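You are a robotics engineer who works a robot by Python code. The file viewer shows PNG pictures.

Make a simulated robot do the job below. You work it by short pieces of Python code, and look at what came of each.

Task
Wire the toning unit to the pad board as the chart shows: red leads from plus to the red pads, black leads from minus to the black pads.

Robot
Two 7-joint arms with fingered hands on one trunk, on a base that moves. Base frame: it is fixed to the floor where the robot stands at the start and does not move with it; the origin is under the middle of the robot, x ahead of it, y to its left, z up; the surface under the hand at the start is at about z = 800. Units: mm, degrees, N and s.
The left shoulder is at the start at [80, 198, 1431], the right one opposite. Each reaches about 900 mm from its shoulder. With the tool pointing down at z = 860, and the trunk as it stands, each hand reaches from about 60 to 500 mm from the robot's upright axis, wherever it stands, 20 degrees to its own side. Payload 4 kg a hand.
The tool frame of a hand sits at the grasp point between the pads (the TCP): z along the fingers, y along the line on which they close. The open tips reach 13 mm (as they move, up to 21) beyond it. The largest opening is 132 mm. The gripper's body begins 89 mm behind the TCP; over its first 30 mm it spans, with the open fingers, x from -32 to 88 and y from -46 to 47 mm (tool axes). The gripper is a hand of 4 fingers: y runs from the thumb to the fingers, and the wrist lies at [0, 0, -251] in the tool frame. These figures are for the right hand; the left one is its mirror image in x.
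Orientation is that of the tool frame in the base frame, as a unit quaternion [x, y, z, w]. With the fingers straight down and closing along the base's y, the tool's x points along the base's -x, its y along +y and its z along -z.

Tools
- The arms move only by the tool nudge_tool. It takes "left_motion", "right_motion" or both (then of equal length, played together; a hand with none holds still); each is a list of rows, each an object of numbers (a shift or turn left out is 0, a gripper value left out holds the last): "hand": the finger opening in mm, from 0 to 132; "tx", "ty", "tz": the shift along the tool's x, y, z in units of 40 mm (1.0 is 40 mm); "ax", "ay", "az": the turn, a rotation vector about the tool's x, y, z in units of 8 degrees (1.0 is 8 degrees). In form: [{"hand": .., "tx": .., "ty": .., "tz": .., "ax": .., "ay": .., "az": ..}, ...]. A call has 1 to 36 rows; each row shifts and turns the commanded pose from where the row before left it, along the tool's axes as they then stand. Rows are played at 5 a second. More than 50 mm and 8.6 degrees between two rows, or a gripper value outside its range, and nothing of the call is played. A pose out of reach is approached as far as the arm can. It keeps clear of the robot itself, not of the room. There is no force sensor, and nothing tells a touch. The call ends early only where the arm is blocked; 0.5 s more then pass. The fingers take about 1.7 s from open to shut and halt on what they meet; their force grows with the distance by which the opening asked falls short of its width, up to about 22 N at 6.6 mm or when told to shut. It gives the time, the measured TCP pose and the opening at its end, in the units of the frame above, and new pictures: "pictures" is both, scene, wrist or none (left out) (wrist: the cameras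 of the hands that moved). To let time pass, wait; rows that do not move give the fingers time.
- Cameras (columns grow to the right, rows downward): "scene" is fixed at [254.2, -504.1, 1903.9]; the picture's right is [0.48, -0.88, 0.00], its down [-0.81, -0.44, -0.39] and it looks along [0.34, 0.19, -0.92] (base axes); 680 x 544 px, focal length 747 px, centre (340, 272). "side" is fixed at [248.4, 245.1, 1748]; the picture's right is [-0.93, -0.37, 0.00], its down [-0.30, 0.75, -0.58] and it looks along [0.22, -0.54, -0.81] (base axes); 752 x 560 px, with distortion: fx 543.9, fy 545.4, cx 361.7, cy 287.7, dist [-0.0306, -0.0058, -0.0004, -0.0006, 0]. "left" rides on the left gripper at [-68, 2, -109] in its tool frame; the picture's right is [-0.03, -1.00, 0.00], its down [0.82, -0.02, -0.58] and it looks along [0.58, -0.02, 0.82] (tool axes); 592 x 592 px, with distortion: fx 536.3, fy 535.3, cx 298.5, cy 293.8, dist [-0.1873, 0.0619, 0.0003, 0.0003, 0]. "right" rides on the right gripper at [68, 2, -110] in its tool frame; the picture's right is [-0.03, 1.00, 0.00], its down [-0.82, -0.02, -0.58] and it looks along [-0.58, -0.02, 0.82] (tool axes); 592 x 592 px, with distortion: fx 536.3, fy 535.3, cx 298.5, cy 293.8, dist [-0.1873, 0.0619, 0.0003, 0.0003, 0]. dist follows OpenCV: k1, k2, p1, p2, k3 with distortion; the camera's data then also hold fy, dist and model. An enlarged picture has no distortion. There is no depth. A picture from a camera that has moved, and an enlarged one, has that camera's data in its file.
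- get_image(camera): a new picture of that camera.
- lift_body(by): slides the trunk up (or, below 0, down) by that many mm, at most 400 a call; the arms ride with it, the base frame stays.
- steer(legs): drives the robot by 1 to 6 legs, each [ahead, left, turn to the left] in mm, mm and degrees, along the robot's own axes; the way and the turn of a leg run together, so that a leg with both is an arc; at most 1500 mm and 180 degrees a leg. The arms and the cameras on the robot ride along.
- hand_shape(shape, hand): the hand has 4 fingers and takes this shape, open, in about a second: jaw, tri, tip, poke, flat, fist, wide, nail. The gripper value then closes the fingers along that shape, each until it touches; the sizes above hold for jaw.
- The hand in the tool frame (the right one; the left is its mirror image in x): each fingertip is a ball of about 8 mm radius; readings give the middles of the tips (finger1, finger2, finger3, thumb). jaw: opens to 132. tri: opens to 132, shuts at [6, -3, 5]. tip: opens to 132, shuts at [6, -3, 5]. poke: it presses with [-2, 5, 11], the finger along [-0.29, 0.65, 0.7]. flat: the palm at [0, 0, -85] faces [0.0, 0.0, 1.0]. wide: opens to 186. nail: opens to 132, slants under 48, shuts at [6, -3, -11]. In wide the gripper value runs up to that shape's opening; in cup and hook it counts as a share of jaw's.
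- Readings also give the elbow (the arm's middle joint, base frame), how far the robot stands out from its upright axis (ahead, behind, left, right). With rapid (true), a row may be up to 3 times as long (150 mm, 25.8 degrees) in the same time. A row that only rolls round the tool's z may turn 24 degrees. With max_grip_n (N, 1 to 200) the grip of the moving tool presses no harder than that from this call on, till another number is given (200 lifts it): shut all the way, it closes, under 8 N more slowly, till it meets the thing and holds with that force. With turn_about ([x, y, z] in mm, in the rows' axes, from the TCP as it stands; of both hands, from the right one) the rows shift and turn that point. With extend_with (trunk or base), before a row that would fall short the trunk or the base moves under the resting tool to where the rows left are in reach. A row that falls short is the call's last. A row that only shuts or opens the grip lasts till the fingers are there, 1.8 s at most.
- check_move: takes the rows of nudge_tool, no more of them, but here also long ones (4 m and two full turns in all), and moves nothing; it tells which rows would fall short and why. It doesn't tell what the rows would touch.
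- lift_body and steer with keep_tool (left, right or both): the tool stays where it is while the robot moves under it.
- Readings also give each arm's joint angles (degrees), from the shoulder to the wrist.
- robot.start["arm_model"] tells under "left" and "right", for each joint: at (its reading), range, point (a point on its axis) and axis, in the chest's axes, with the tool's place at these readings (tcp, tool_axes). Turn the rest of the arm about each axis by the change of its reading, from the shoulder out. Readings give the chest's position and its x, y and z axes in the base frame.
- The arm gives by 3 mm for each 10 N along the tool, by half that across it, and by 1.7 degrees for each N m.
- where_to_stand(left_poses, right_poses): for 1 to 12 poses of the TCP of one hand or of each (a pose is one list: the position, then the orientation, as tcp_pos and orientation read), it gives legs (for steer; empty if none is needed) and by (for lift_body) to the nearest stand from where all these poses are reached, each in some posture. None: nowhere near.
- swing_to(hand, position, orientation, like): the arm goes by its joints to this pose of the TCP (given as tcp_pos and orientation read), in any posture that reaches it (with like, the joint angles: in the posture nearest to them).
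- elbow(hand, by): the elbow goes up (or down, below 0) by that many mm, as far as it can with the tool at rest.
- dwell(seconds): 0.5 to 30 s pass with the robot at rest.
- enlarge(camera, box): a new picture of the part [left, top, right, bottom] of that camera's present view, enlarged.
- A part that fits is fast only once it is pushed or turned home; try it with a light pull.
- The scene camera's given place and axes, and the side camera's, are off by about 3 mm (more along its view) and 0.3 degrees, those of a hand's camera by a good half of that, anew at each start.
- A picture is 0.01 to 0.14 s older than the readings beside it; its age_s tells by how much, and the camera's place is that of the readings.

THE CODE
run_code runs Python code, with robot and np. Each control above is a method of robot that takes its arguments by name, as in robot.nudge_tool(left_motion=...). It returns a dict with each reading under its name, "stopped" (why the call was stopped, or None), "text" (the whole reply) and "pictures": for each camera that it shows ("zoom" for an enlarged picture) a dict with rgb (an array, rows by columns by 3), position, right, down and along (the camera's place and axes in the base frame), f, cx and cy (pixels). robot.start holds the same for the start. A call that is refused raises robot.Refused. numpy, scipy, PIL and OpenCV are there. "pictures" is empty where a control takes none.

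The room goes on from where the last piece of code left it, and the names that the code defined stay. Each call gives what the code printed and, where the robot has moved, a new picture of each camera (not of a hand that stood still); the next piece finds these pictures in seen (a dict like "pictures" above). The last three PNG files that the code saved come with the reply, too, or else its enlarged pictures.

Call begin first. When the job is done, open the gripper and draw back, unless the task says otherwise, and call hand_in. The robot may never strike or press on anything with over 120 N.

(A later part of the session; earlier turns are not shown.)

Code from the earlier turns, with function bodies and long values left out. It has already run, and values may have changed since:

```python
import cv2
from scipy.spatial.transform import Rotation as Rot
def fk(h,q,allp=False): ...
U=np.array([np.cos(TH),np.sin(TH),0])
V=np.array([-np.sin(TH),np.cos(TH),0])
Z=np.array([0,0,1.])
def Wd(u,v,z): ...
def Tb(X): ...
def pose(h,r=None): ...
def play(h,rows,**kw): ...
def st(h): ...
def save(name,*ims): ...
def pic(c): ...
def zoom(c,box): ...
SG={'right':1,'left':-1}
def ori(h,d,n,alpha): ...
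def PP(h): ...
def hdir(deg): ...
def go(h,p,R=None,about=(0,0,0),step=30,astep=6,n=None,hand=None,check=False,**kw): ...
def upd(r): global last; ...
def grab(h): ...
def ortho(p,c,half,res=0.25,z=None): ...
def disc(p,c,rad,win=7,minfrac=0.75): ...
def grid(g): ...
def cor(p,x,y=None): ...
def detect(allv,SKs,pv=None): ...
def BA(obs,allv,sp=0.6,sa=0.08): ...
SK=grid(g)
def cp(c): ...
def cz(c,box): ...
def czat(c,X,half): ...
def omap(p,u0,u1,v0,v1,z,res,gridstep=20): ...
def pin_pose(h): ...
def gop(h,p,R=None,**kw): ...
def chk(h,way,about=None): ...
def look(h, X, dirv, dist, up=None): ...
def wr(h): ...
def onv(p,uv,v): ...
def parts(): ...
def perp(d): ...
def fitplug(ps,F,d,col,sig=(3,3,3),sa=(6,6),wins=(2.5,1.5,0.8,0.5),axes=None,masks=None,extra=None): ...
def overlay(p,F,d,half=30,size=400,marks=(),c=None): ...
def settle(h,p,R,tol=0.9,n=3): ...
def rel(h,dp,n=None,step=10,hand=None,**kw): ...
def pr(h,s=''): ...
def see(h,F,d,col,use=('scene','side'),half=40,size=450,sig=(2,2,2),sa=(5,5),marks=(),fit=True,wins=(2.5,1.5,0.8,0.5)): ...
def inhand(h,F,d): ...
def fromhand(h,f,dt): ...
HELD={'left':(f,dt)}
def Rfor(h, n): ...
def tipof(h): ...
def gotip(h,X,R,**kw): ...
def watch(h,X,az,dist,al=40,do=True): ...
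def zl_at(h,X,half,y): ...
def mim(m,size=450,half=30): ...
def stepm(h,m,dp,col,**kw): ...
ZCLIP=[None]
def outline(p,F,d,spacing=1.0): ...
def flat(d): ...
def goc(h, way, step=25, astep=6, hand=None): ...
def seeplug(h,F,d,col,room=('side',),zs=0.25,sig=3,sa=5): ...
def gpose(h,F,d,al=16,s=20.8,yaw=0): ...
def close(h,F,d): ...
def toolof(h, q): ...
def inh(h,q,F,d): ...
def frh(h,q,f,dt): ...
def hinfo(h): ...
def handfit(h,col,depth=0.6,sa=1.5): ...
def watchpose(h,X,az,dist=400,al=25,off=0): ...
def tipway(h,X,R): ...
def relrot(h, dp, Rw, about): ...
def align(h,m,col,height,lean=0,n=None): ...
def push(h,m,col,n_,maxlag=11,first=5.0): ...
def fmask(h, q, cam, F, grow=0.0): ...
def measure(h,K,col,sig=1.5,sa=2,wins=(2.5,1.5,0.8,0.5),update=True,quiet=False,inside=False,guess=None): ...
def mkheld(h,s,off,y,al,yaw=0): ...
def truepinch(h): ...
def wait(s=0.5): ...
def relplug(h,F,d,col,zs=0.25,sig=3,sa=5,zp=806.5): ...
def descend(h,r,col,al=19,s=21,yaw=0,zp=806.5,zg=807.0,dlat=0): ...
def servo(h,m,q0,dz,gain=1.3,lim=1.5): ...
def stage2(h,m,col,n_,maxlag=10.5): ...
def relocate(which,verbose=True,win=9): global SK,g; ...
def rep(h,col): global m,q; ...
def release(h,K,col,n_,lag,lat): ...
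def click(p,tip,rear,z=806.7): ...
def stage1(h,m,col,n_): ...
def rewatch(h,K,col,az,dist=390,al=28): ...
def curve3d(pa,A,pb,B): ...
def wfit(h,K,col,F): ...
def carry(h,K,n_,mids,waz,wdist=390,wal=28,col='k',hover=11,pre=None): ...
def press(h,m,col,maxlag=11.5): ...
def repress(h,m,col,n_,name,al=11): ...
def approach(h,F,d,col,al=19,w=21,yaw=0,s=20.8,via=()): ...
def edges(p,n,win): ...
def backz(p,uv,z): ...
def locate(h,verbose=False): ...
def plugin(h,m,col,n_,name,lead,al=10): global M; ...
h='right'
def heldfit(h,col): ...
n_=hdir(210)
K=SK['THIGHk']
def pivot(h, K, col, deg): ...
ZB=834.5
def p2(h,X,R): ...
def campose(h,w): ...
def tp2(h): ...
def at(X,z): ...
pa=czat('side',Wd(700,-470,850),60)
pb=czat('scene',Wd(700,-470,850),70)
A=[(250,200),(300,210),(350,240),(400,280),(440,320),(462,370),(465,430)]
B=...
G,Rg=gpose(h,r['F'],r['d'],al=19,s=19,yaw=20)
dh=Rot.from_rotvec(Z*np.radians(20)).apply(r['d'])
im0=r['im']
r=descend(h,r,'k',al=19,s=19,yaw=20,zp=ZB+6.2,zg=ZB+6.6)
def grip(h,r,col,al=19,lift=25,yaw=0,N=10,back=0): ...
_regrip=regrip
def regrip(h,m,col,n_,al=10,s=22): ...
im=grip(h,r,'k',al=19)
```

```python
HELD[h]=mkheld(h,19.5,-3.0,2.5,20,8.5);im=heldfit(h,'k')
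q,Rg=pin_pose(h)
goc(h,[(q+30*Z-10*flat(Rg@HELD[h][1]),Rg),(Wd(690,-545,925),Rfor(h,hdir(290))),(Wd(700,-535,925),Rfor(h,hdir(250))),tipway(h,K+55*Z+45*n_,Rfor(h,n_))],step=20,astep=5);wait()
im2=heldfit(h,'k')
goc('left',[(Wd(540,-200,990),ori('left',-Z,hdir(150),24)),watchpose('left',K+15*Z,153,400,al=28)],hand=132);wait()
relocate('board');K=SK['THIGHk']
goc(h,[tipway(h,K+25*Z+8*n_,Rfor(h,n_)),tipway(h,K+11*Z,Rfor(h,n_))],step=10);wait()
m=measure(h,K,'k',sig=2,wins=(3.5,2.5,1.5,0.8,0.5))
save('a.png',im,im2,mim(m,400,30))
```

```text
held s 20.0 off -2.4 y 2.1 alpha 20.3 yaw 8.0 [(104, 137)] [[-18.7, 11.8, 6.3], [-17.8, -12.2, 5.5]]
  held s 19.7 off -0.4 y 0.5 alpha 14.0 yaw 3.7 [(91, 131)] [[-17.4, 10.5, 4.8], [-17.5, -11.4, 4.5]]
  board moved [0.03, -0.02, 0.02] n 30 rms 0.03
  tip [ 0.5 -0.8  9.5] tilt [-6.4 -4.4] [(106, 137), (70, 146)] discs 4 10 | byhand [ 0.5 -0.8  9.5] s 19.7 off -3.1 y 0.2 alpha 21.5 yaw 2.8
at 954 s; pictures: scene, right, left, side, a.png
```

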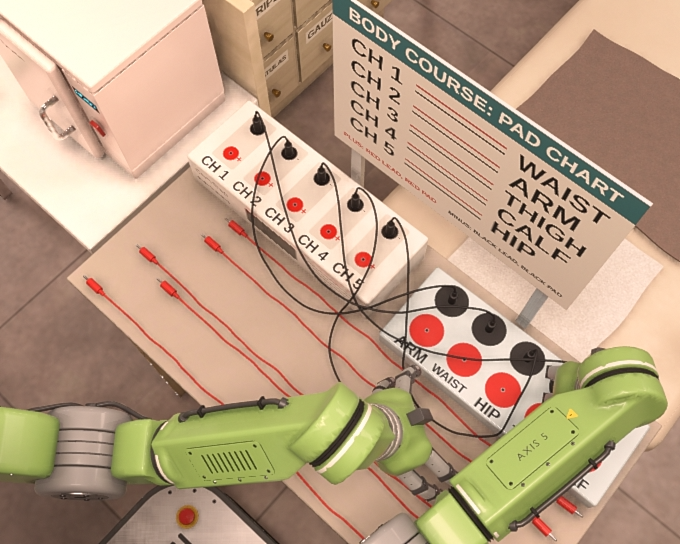

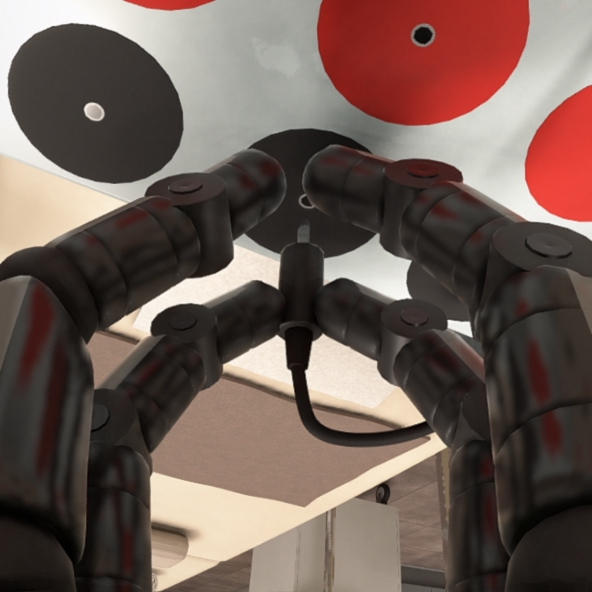

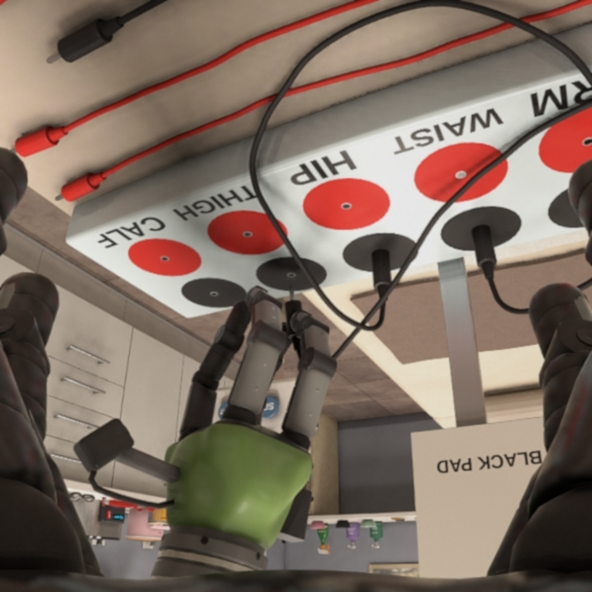

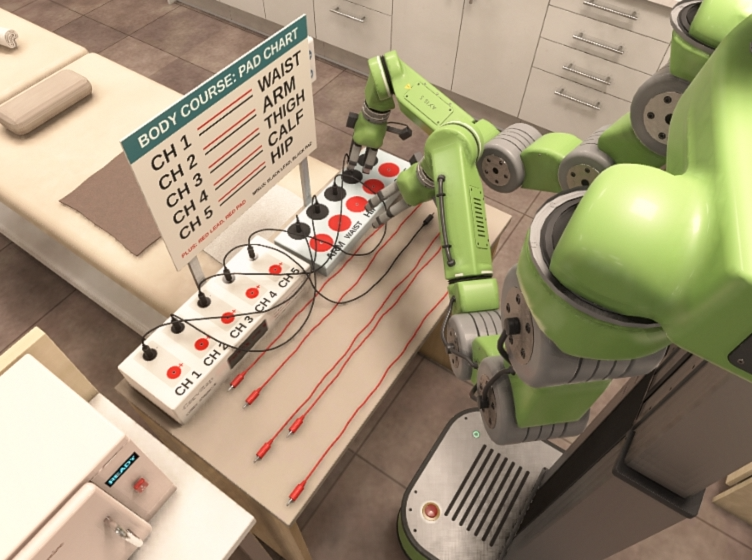

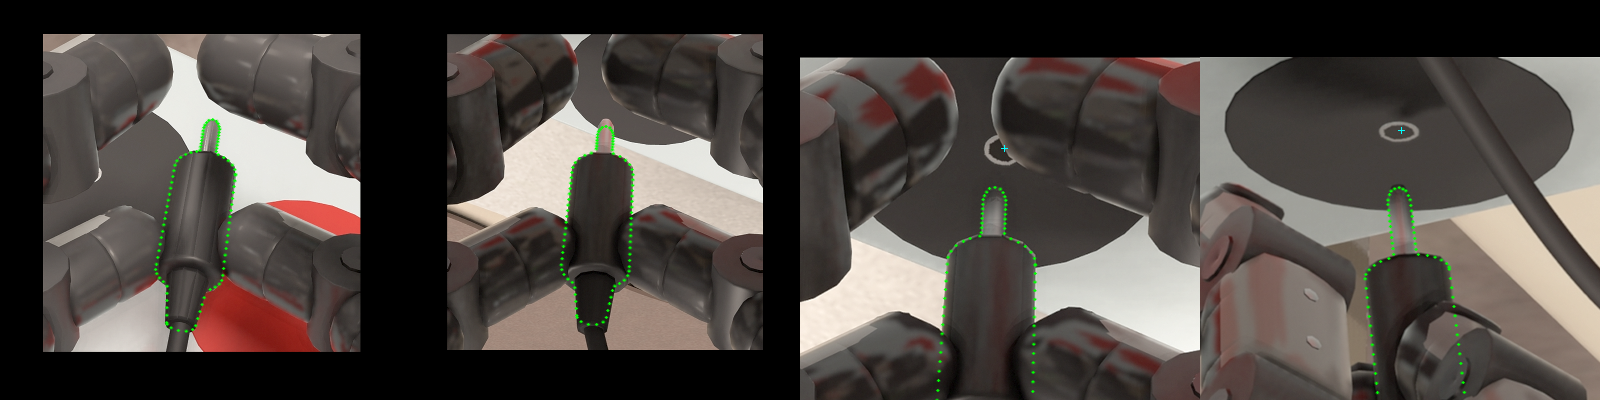

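```python
m=plugin(h,m,'k',n_,'THIGHk',2,al=10)
```

```text
tip [-1.4  0.4  4. ] tilt [-0.6 -0.3] [(102, 138), (65, 145)] discs 6 9 | byhand [-1.4  0.4  4. ] s 19.6 off -3.3 y 0.3 alpha 22.4 yaw 2.9
  tip [0.5 0.2 2.8] tilt [-0.4 -0.2] [(105, 138), (67, 144)] discs 6 9 | byhand [0.5 0.2 2.8] s 19.6 off -3.2 y 0.3 alpha 22.2 yaw 2.9
  s1 depth -3.6 lag -0.6 [-0.9  0.4];  s1 depth -6.7 lag -0.7 [-0.1  0.5];  s1 depth -8.2 lag 0.8 [0.5 0.2];
  tip [-0.1 -0.1 -7.6] tilt [-1.  -0.7] [(70, 106), (34, 110)] discs 4 9 | byhand [ 0.7  0.2 -8.2] s 19.6 off -3.2 y 0.3 alpha 22.2 yaw 2.9
  regrip: tilt free [-0.3  0.6] gripped [ 1.6 -0.1] now [-0.7 -0.9] depth -6.7 [(75, 99), (79, 113)]
  lag/hand/depth/tilt 2.5/-7.2/-6.7/0.2 4.7/-8.0/-7.1/1.0 5.5/-9.1/-8.0/0.9 6.8/-9.9/-8.3/1.4 7.8/-10.4/-8.9/0.7 6.4/-13.5/-11.8/0.9 6.8/-14.7/-13.0/1.0 8.2/-14.9/-13.1/1.1 9.5/-15.2/-13.0/0.8
  tip [ -0.1  -0.2 -13.4] tilt [0. 0.] [(67, 99), (49, 102)] discs 5 10 | byhand [-18.1 -13.   -1.7] s 22.0 off -0.0 y 0.0 alpha 10.0 yaw 0.0
  board moved [0.0, -0.0, 0.0] n 27 rms 0.02
at 985 s; pictures: scene, right, side, a.png
```

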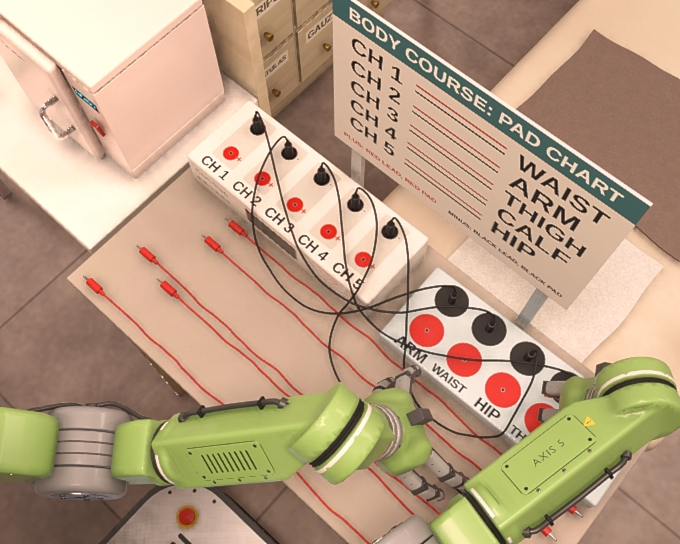

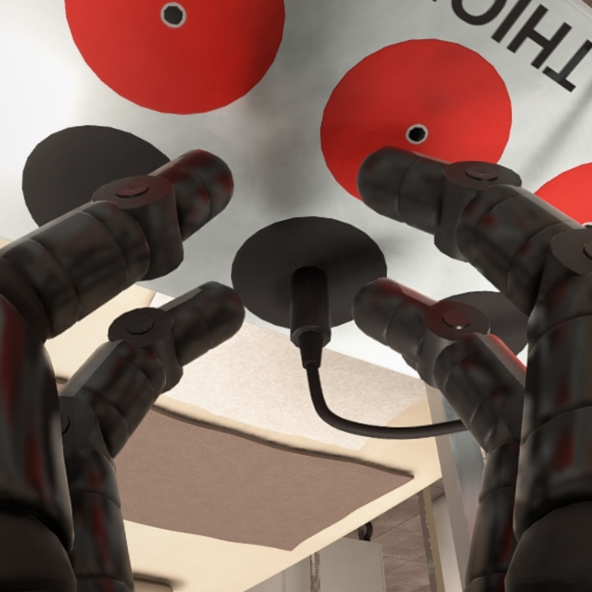

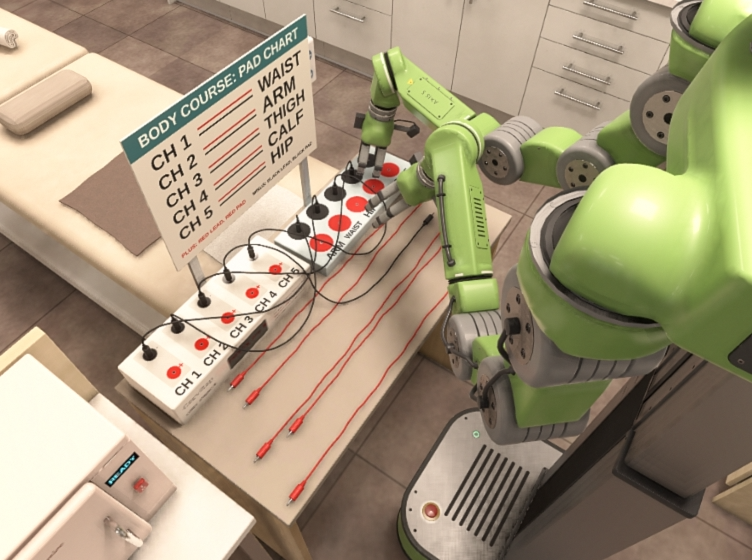

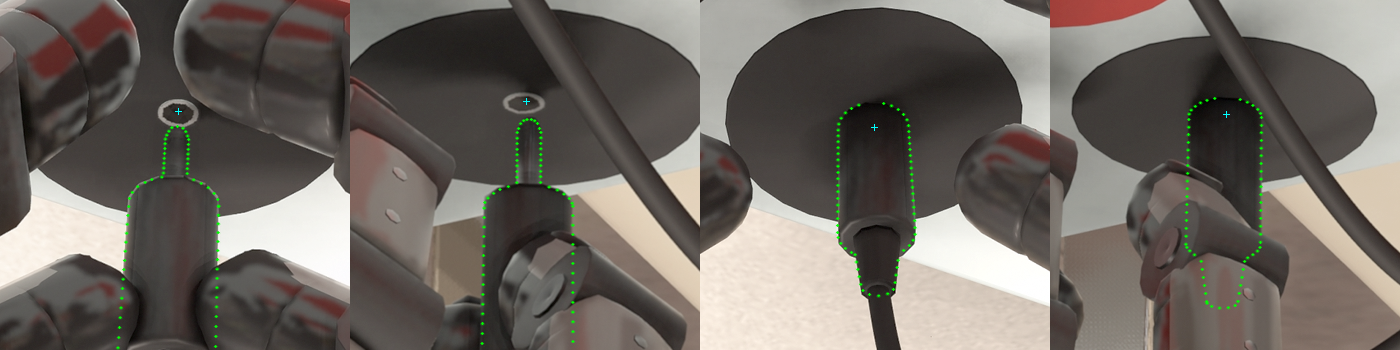

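```python
rel(h,30*n_+65*Z,step=20)
LP=[(Wd(560,-200,990),ori('left',-Z,hdir(150),24)),(Wd(600,20,985),ori('left',-Z,hdir(150),22))]
goc('left',LP)
ps=czat('side',Wd(556,-520,806),40);F=Wd(556.5,-527,806.7)
ZCLIP[0]=None;F,d,info=fitplug([ps],F,-V,'k',sig=(4,4,.3),sa=(.7,6),wins=(5,3,1.5,.8));print(Tb(F),Tb(d*100),info)
save('b.png',overlay(ps,F,d,40,400))
r=approach(h,F,d,'k',via=[(Wd(650,-540,950),ori(h,-Z,hdir(240),5))])
im0=r['im'];save('a.png',im0,cp(h))
```

```text
[ 556.  -527.5  806.7] [  -1.8 -100.     1.5] [(123, 134)]
  plug [ 556.7 -525.3  806.4] az -90.8 s 19.2 lat -0.5 h 37.4 [(126, 139)]
at 998 s; pictures: scene, right, left, side, b.png, a.png
```

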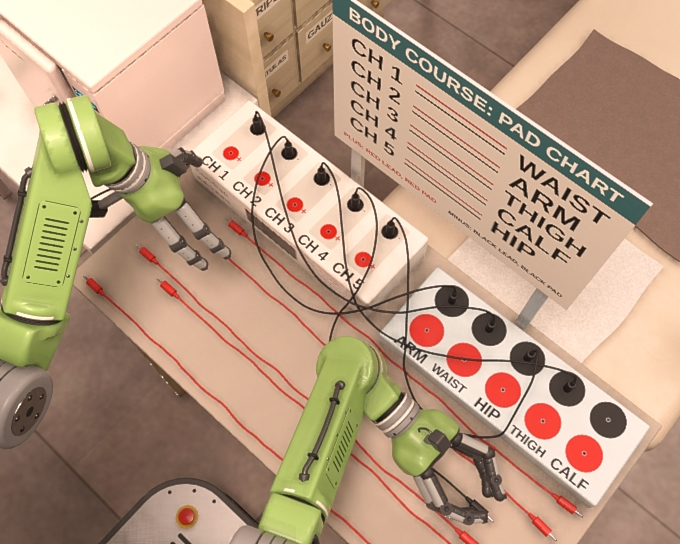

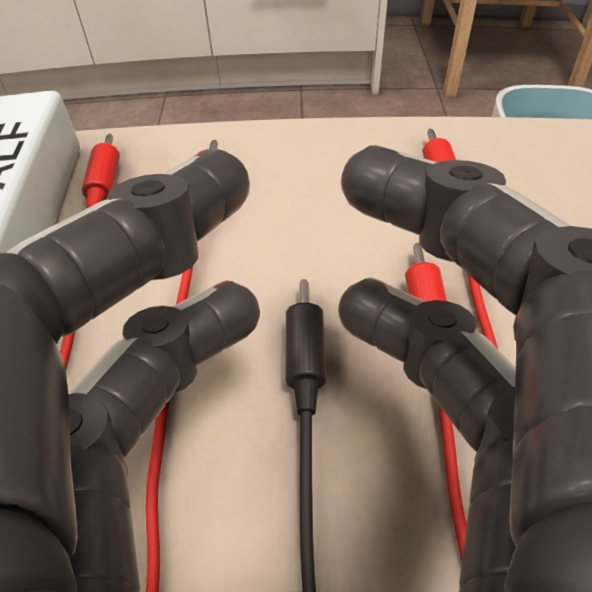

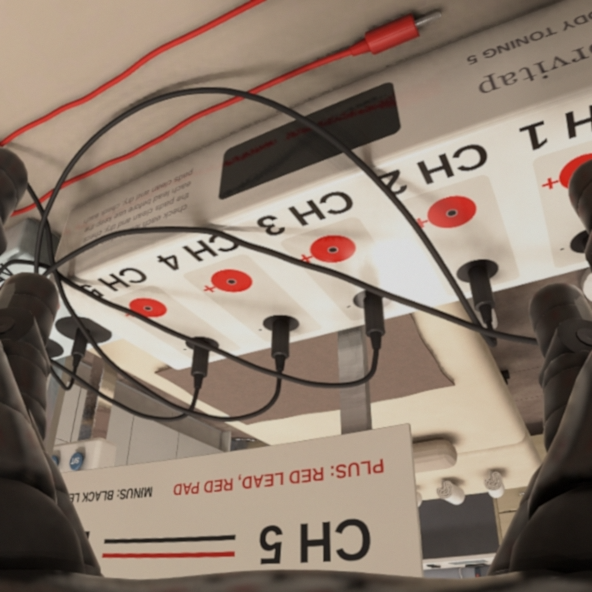

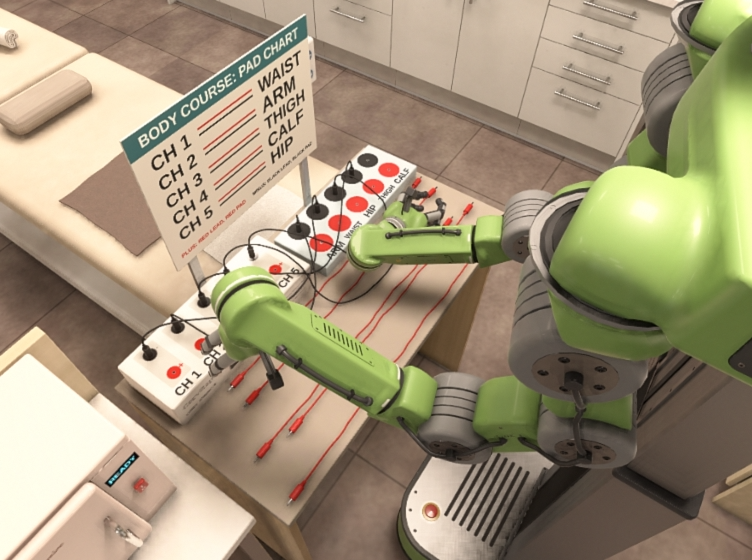

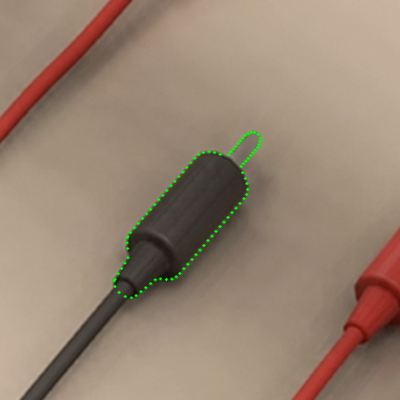

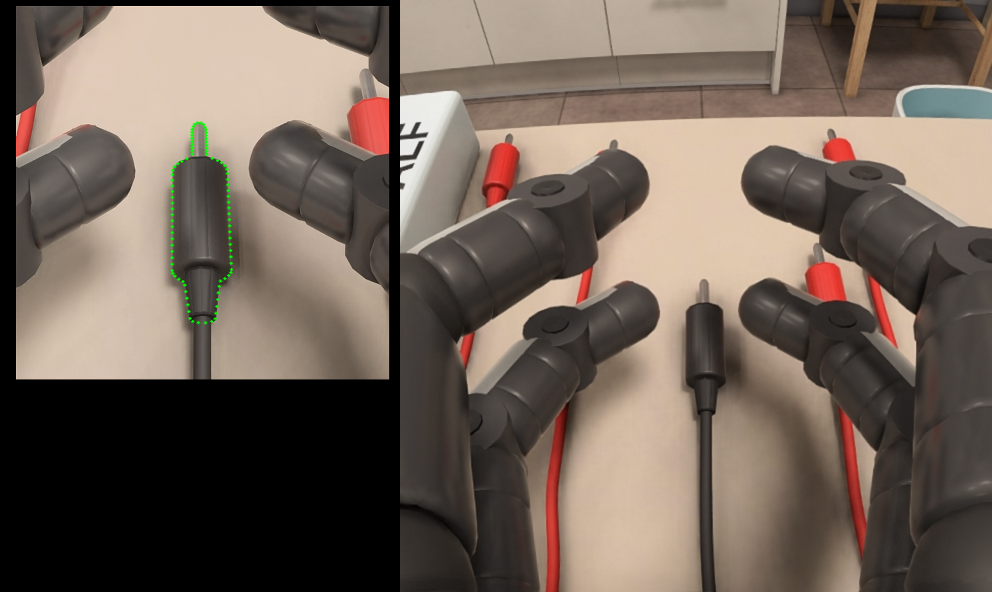

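```python
r=descend(h,r,'k');im=grip(h,r,'k')
K=SK['CALFk']
carry_way=[(Wd(620,-520,915),Rfor(h,hdir(250))),(Wd(690,-570,925),Rfor(h,hdir(220)))]
q,Rg=pin_pose(h)
goc(h,[(q+45*Z-25*flat(Rg@HELD[h][1]),Rg)]+carry_way+[tipway(h,K+55*Z+45*n_,Rfor(h,n_))],step=20,astep=5)
goc('left',[(Wd(540,-200,990),ori('left',-Z,hdir(150),24)),watchpose('left',K+15*Z,148,430,al=28)],hand=132);wait()
goc(h,[tipway(h,K+25*Z+8*n_,Rfor(h,n_)),tipway(h,K+11*Z,Rfor(h,n_))],step=10);wait()
m=measure(h,K,'k',sig=2,wins=(3.5,2.5,1.5,0.8,0.5))
save('a.png',im,mim(m,400,30))
```

```text
plug [ 556.1 -524.7  806.2] az -90.6 s 22.2 lat -0.5 h 18.1 [(108, 135)]
  plug [ 556.6 -526.6  806.4] az -90.6 s 20.2 lat -0.3 h 8.1 [(119, 135)]
  held s 20.1 off -2.5 y -1.1 alpha 20.2 yaw -1.7 [(114, 135)] [[-17.5, 11.8, 5.4], [-17.6, -10.8, 5.4]]
  tip [-2.6  1.9  8.3] tilt [-0.6 -0.3] [(97, 135), (71, 145)] discs 4 7 | byhand [-2.6  1.9  8.3] s 20.0 off -2.5 y -1.3 alpha 20.8 yaw -1.8
at 1022 s; pictures: scene, right, left, side, a.png
```

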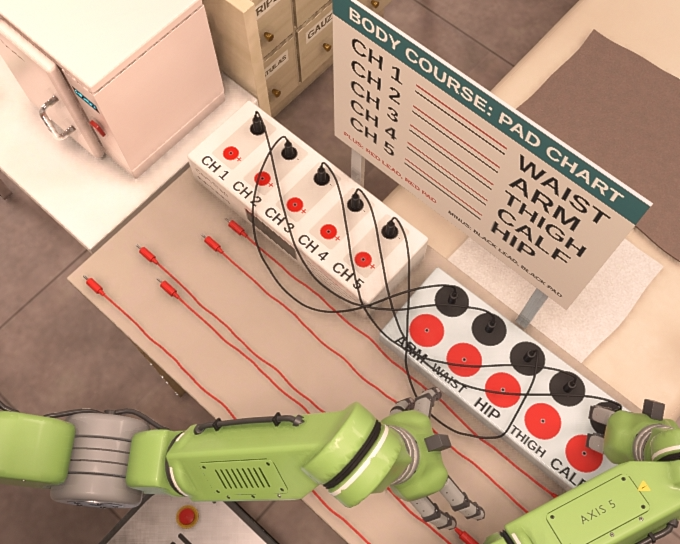

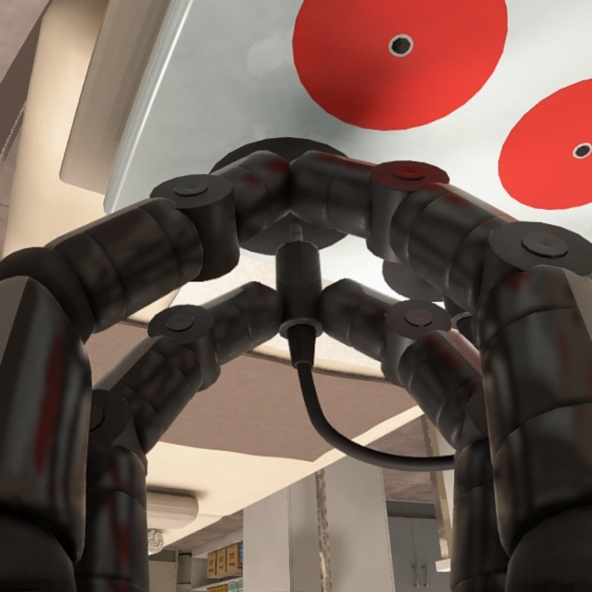

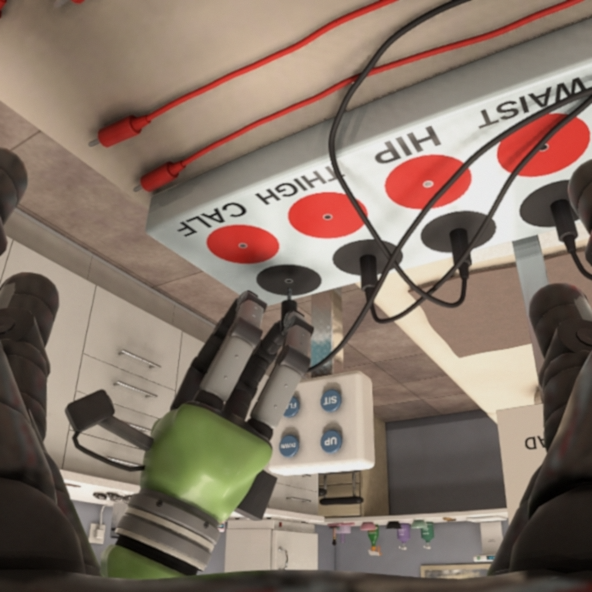

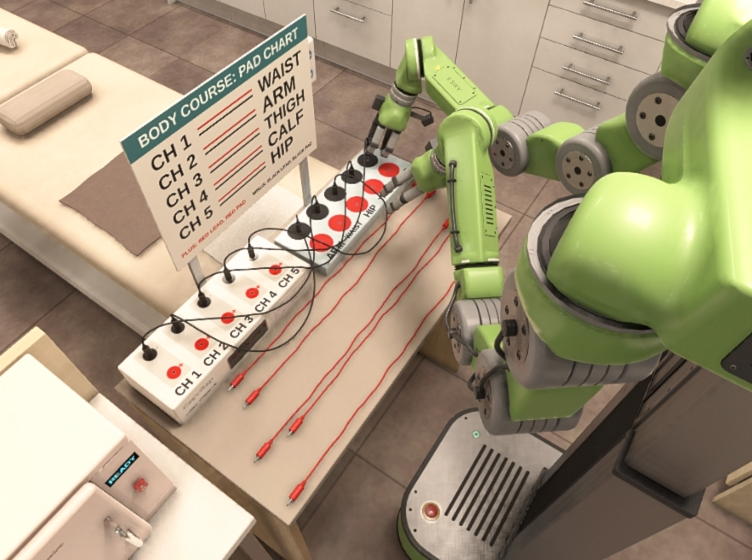

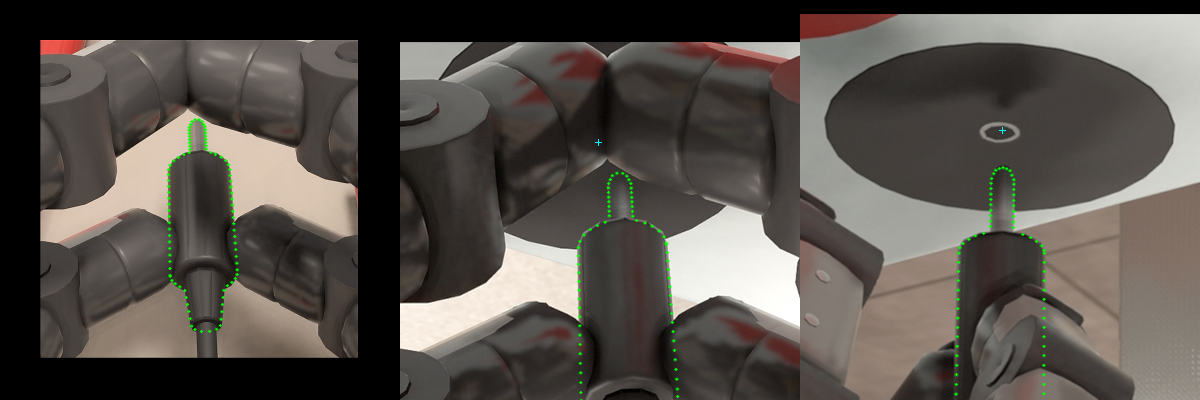

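```python
m=plugin(h,m,'k',n_,'CALFk',4,al=10)
```

```text
tip [0.3 0.8 2. ] tilt [-1.1 -0.3] [(92, 135), (75, 145)] discs 3 7 | byhand [0.3 0.8 2. ] s 20.0 off -2.6 y -1.2 alpha 21.1 yaw -1.5
  tip [ 0.2 -0.5  3.3] tilt [0.  0.1] [(91, 136), (69, 143)] discs 3 7 | byhand [ 0.2 -0.5  3.3] s 20.1 off -2.7 y -1.2 alpha 20.9 yaw -1.5
  s1 depth -2.3 lag 0.7 [0.2 0.5];  s1 depth -3.7 lag 2.3 [ 0.4 -0.7];  s1 depth -7.1 lag 1.9 [-0.1 -0.7];  s1 depth -7.6 lag 3.4 [0.4 0.4];
  tip [-0.  -0.2 -6.8] tilt [ 0.2 -0.6] [(78, 108), (38, 112)] discs 2 7 | byhand [ 0.5  0.4 -7.6] s 20.1 off -2.7 y -1.2 alpha 20.9 yaw -1.5
  regrip: tilt free [-0.6 -0.1] gripped [0.9 0.1] now [0.9 0.1] depth -6.8 [(85, 99), (70, 112)]
  lag/hand/depth/tilt 2.3/-7.5/-6.9/1.6 4.8/-8.0/-7.2/1.6 5.7/-9.1/-8.2/0.8 7.0/-9.8/-8.5/0.5 7.6/-10.8/-9.0/1.3 5.7/-14.3/-13.1/1.0 7.3/-14.7/-13.1/0.6 8.5/-15.1/-13.1/0.6 9.8/-15.4/-13.0/0.6
  tip [  0.1  -0.  -13.3] tilt [1.  0.7] [(83, 99), (45, 103)] discs 3 8 | byhand [-20.3  -9.6  -2.4] s 22.0 off -0.0 y 0.0 alpha 10.0 yaw 0.0
  board moved [-0.0, -0.0, 0.0] n 32 rms 0.02
at 1051 s; pictures: scene, right, side, a.png
```

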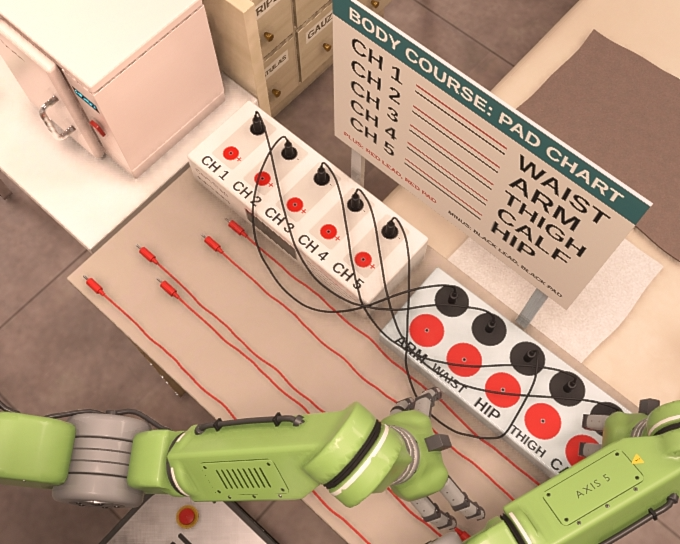

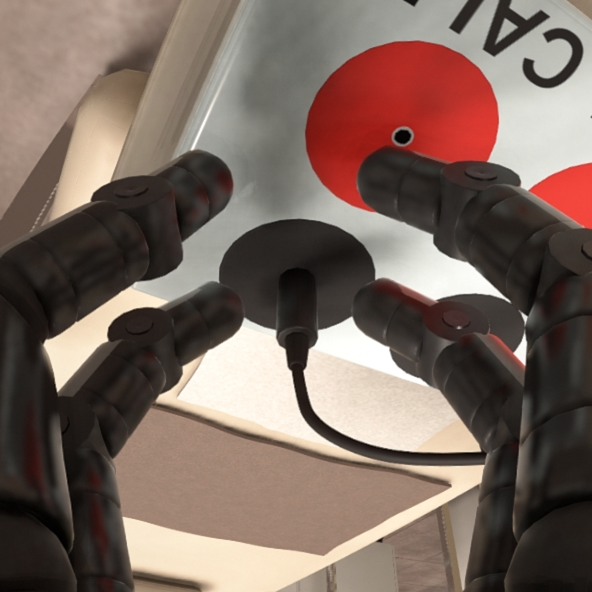

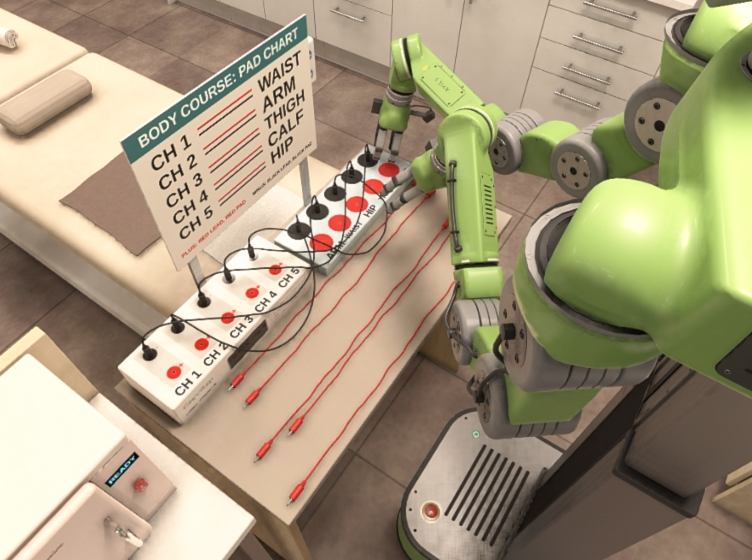

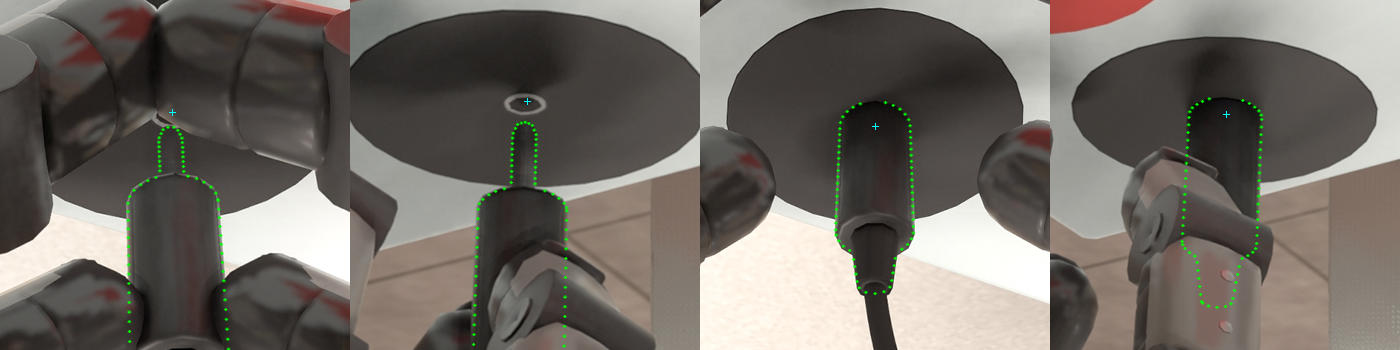

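```python
rel(h,30*n_+65*Z,step=20)
goc('left',[(Wd(560,-200,990),ori('left',-Z,hdir(150),24)),(Wd(560,100,1000),ori('left',-Z,hdir(150),22))])
goc('right',[(Wd(600,-680,980),ori('right',-Z,hdir(215),22))],hand=132);wait()
pa1=czat('side',Wd(700,-40,860),120);pb1=czat('scene',Wd(700,-40,860),130)
pa2=czat('side',Wd(700,-380,840),100);pb2=czat('scene',Wd(700,-380,840),140)
save('a.png',pa1,pb1);save('b.png',pa2,pb2)
```

```text
at 1060 s; pictures: scene, right, left, side, a.png, b.png
```

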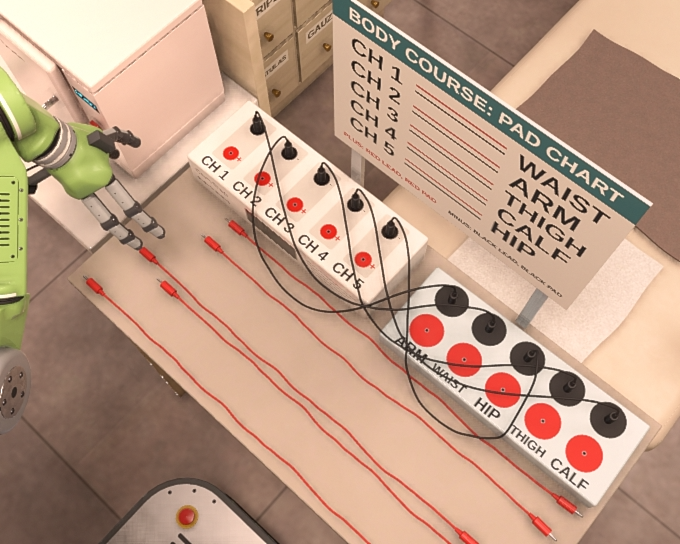

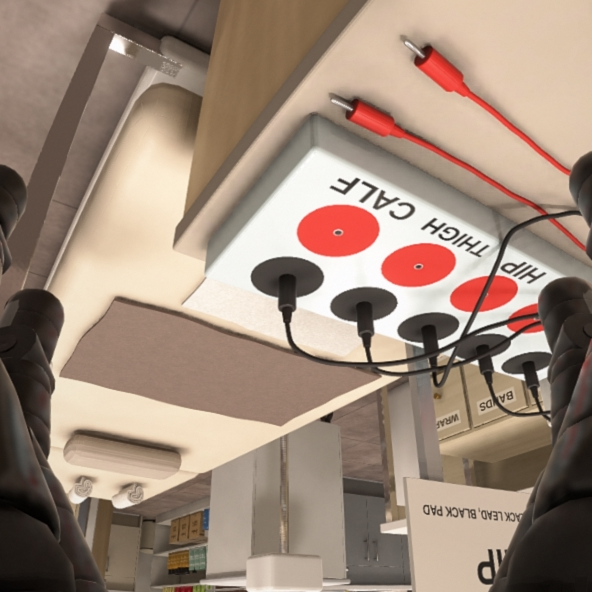

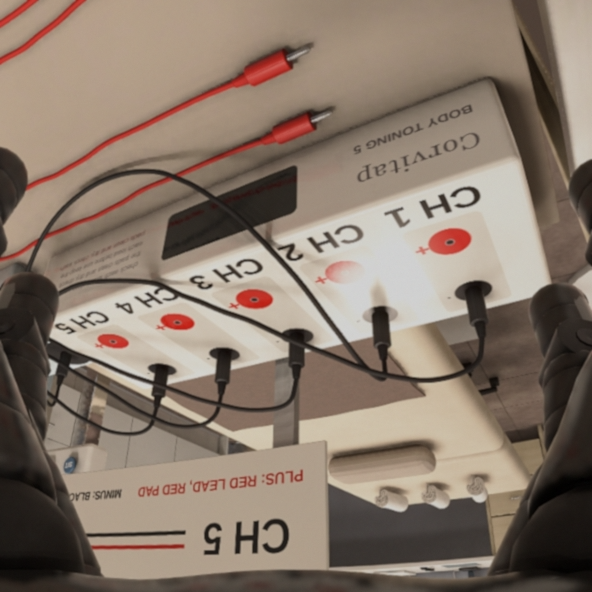

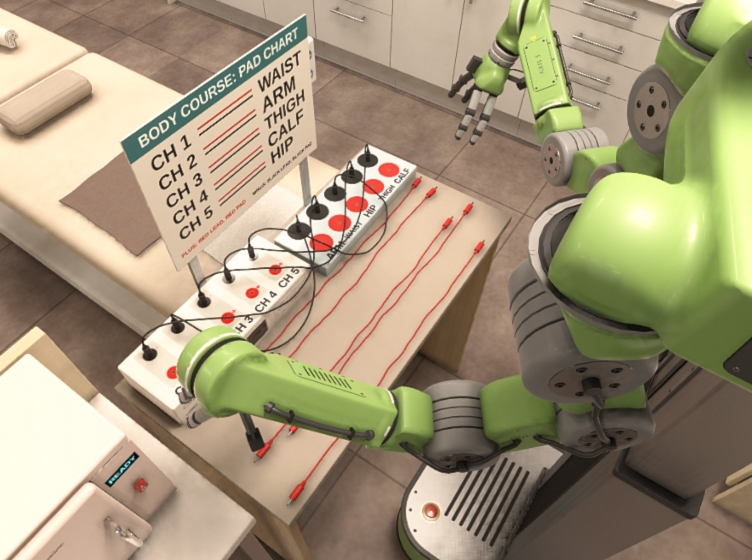

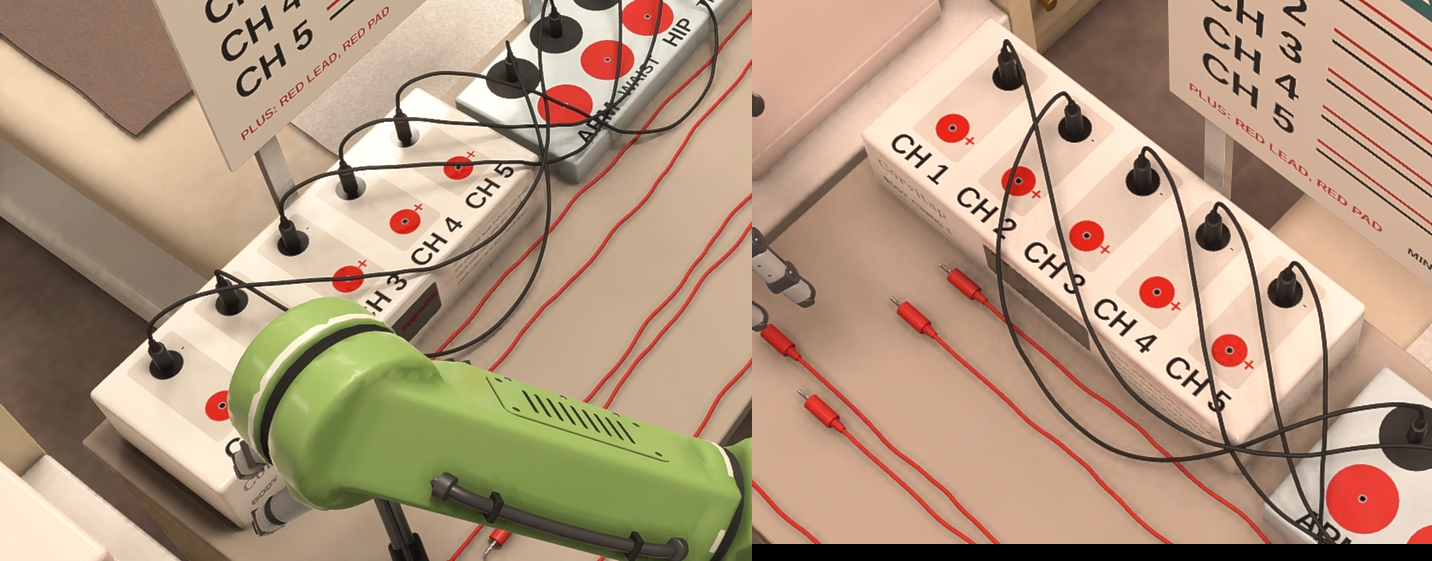

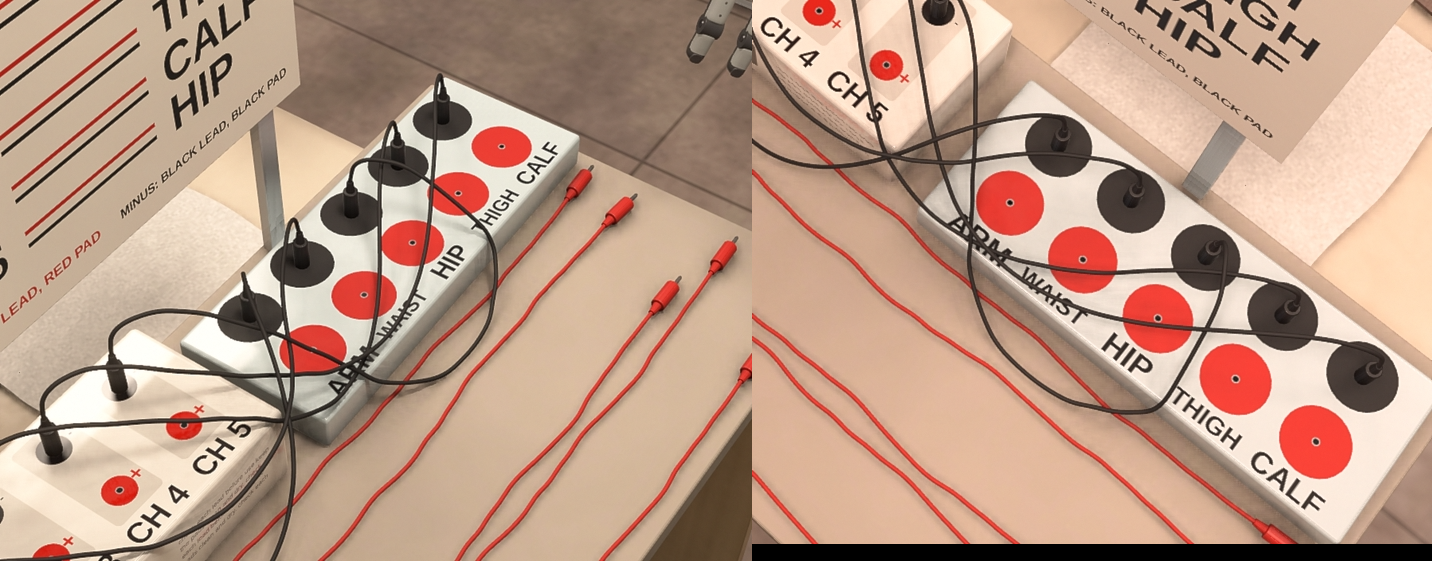

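```python
def sh(B): return [(x-752,y) for x,y in B]
CV={}
CV['L5a']=curve3d(pa1,[(152,318),(175,300),(220,285),(280,281),(350,277),(420,268),(470,252),(510,225),(535,190)],pb1,sh([(1008,42),(1022,80),(1037,140),(1060,220),(1085,300),(1105,350),(1135,395),(1180,428),(1230,444),(1290,448),(1350,442),(1420,438)]))
CV['L9a']=curve3d(pa1,[(222,272),(250,290),(290,312),(440,357),(490,335),(525,295),(545,240),(548,180)],pb1,sh([(1065,92),(1040,110),(1015,160),(1000,230),(1003,300),(1025,370),(1065,425),(1115,452),(1170,460),(1230,448),(1300,428),(1370,408),(1410,405)]))
CV['L2a']=curve3d(pa1,[(300,182),(340,170),(400,165),(460,163),(520,163),(560,160),(590,145)],pb1,sh([(1148,148),(1168,170),(1183,220),(1194,290),(1208,360),(1222,430),(1245,470),(1280,505),(1320,535)]))
CV['L4a']=curve3d(pa1,[(360,128),(400,120),(460,122),(520,125),(570,125)],pb1,sh([(1218,203),(1240,225),(1255,280),(1263,350),(1280,420),(1298,480),(1315,520)]))
CV['L8a']=curve3d(pa1,[(415,80),(450,72),(500,80),(550,100),(600,122)],pb1,sh([(1295,263),(1315,285),(1325,340),(1324,420),(1320,490),(1322,540)]))
CV['L2b']=curve3d(pa2,[(330,400),(365,365),(378,320),(381,260),(382,200),(385,150)],pb2,sh([(880,140),(905,185),(945,225),(1000,252),(1060,266),(1120,272),(1190,272),(1250,278),(1290,292)]))
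CV['L4b']=curve3d(pa2,[(290,375),(340,370),(385,345),(412,290),(426,230),(435,170),(440,110)],pb2,sh([(935,130),(950,190),(975,235),(1020,275),(1080,303),(1150,320),(1230,330),(1300,335),(1360,342),(1385,355)]))
CV['L8b']=curve3d(pa2,[(290,343),(340,368),(400,383),(450,372),(485,335),(497,280),(480,225),(440,188),(400,163),(365,158)],pb2,sh([(975,100),(972,200),(975,280),(1000,340),(1050,390),(1100,410),(1150,408),(1178,385),(1205,330),(1222,280),(1222,242)]))
CV['L5b']=curve3d(pa2,[(292,400),(288,340),(284,280),(287,230)],pb2,sh([(830,140),(890,155),(950,160),(1010,156),(1070,153),(1115,162),(1135,180)]))
CV['L9b']=curve3d(pa2,[(290,400),(275,350),(255,310),(245,280)],pb2,sh([(830,165),(890,152),(950,130),(1010,115),(1050,117),(1066,130)]))
def plan(CV,extra=None,sc=1.8):
    im=np.full((int(260*sc),int(840*sc),3),255,np.uint8)
    def px(u,v): return (int((190-v)*sc),int((820-u)*sc))
    for k,X in SK.items():
        u,v,z=Tb(X);cv2.circle(im,px(u,v),int(6.3*sc),(255,0,0) if k[-1]=='r' else (0,0,0),2)
    cv2.rectangle(im,px(666,172),px(810,-205),(150,150,150));cv2.rectangle(im,px(657,-255),px(800,-620),(150,150,150))
    for k,c in CV.items():
        for a,b in zip(c[:-1],c[1:]): cv2.line(im,px(*a[:2]),px(*b[:2]),(0,0,160),2)
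        for a in c: cv2.putText(im,'%d'%(a[2]-800),px(*a[:2]),0,0.45,(0,130,0),1)
    return im
save('a.png',plan(CV))
for k,c in CV.items(): print(k,c.round(0).astype(int).tolist())
```

```text
L5a [[775, 110, 934, 1], [763, 93, 949, 0], [746, 64, 947, 0], [724, 29, 927, 0], [699, -13, 902, 1], [917, -242, 432, 0], [655, -104, 863, 0], [683, -182, 788, 0], [643, -176, 881, 2]]
L9a [[764, 50, 931, 0], [737, 49, 929, 0], [707, 41, 914, 0], [781, -136, 503, 0], [686, -133, 651, 0], [620, -125, 798, 0], [619, -158, 846, 0], [643, -197, 871, 0]]
L2a [[771, -44, 939, 0], [757, -74, 934, 0], [728, -112, 921, 0], [698, -150, 905, 0], [668, -192, 882, 0], [659, -233, 850, 0], [670, -289, 807, 1]]
L4a [[771, -115, 936, 0], [755, -144, 928, 0], [724, -181, 911, 0], [695, -224, 884, 0], [672, -266, 857, 0]]
L8a [[772, -184, 931, 0], [754, -208, 931, 0], [724, -238, 912, 0], [692, -264, 881, 1], [660, -295, 841, 0]]
L2b [[654, -255, 850, 0], [669, -316, 823, 2], [641, -302, 906, 0], [608, -263, 1022, 0], [598, -253, 1089, 0], [754, -467, 889, 0]]
L4b [[683, -245, 870, 0], [666, -284, 848, 0], [698, -383, 762, 1], [673, -387, 843, 1], [681, -421, 877, 0], [703, -466, 895, 0], [592, -306, 1125, 0]]
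L8b [[695, -263, 881, 0], [669, -288, 845, 0], [759, -490, 560, 0], [683, -464, 656, 0], [617, -411, 802, 2], [599, -399, 889, 0], [665, -477, 846, 0], [700, -470, 873, 0], [621, -304, 1069, 0], [756, -443, 898, 0]]
L5b [[657, -216, 889, 0], [695, -261, 886, 0], [728, -300, 897, 0], [760, -344, 895, 0]]
L9b [[655, -213, 893, 0], [683, -233, 909, 0], [721, -257, 907, 0], [759, -290, 887, 0]]
at 1060 s; pictures: a.png
```

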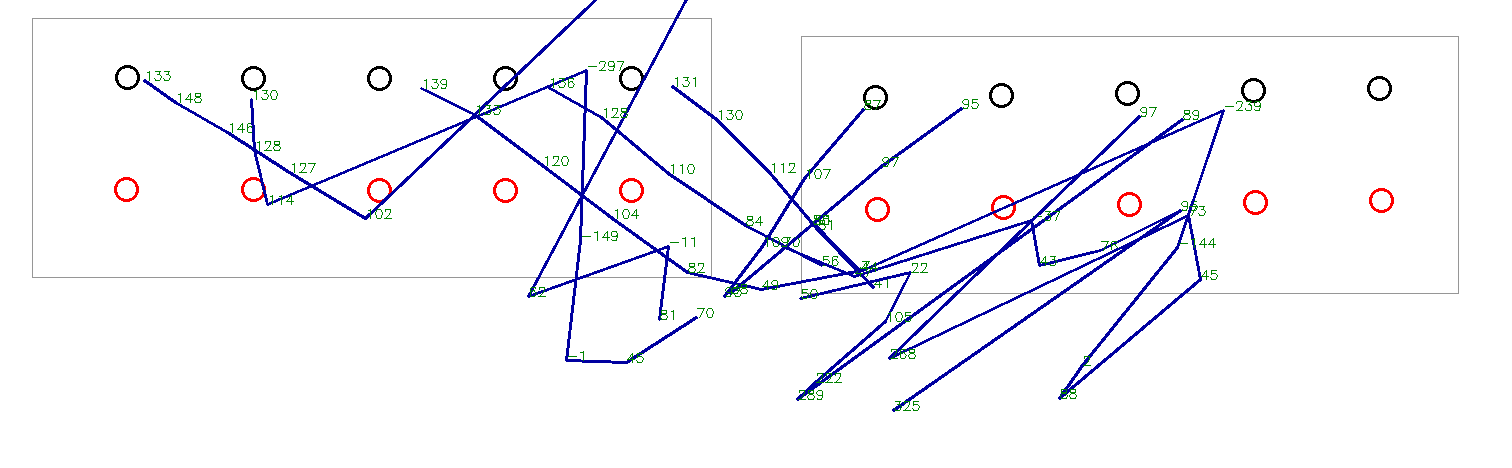

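```python
h='right';n_=hdir(215)
def findplug(F,d,col,cam='side',half=40):
    ps=czat(cam,F-8*np.array(d),half);ZCLIP[0]=None
    F,d,info=fitplug([ps],F,d,col,sig=(4,4,.3),sa=(.7,6),wins=(5,3,1.5,.8));print('  found',Tb(F),'az %.1f'%np.degrees(np.arctan2(d@V,d@U)),info)
    return F,flat(d),overlay(ps,F,d,40,400)
F,d,im=findplug(Wd(422,-520,806.7),-V,'r')
goc('left',[(Wd(600,20,985),ori('left',-Z,hdir(150),22))])
r=approach(h,F,d,'r',via=[(Wd(600,-600,970),ori(h,-Z,hdir(245),5))])
save('a.png',im,r['im'],cp(h))
```

```text
found [ 419.  -520.2  806.6] az -89.9 [(127, 133)]
  plug [ 419.3 -518.   806.6] az -89.8 s 20.0 lat 4.5 h 40.6 [(131, 138)]
at 1070 s; pictures: scene, right, left, side, a.png
```

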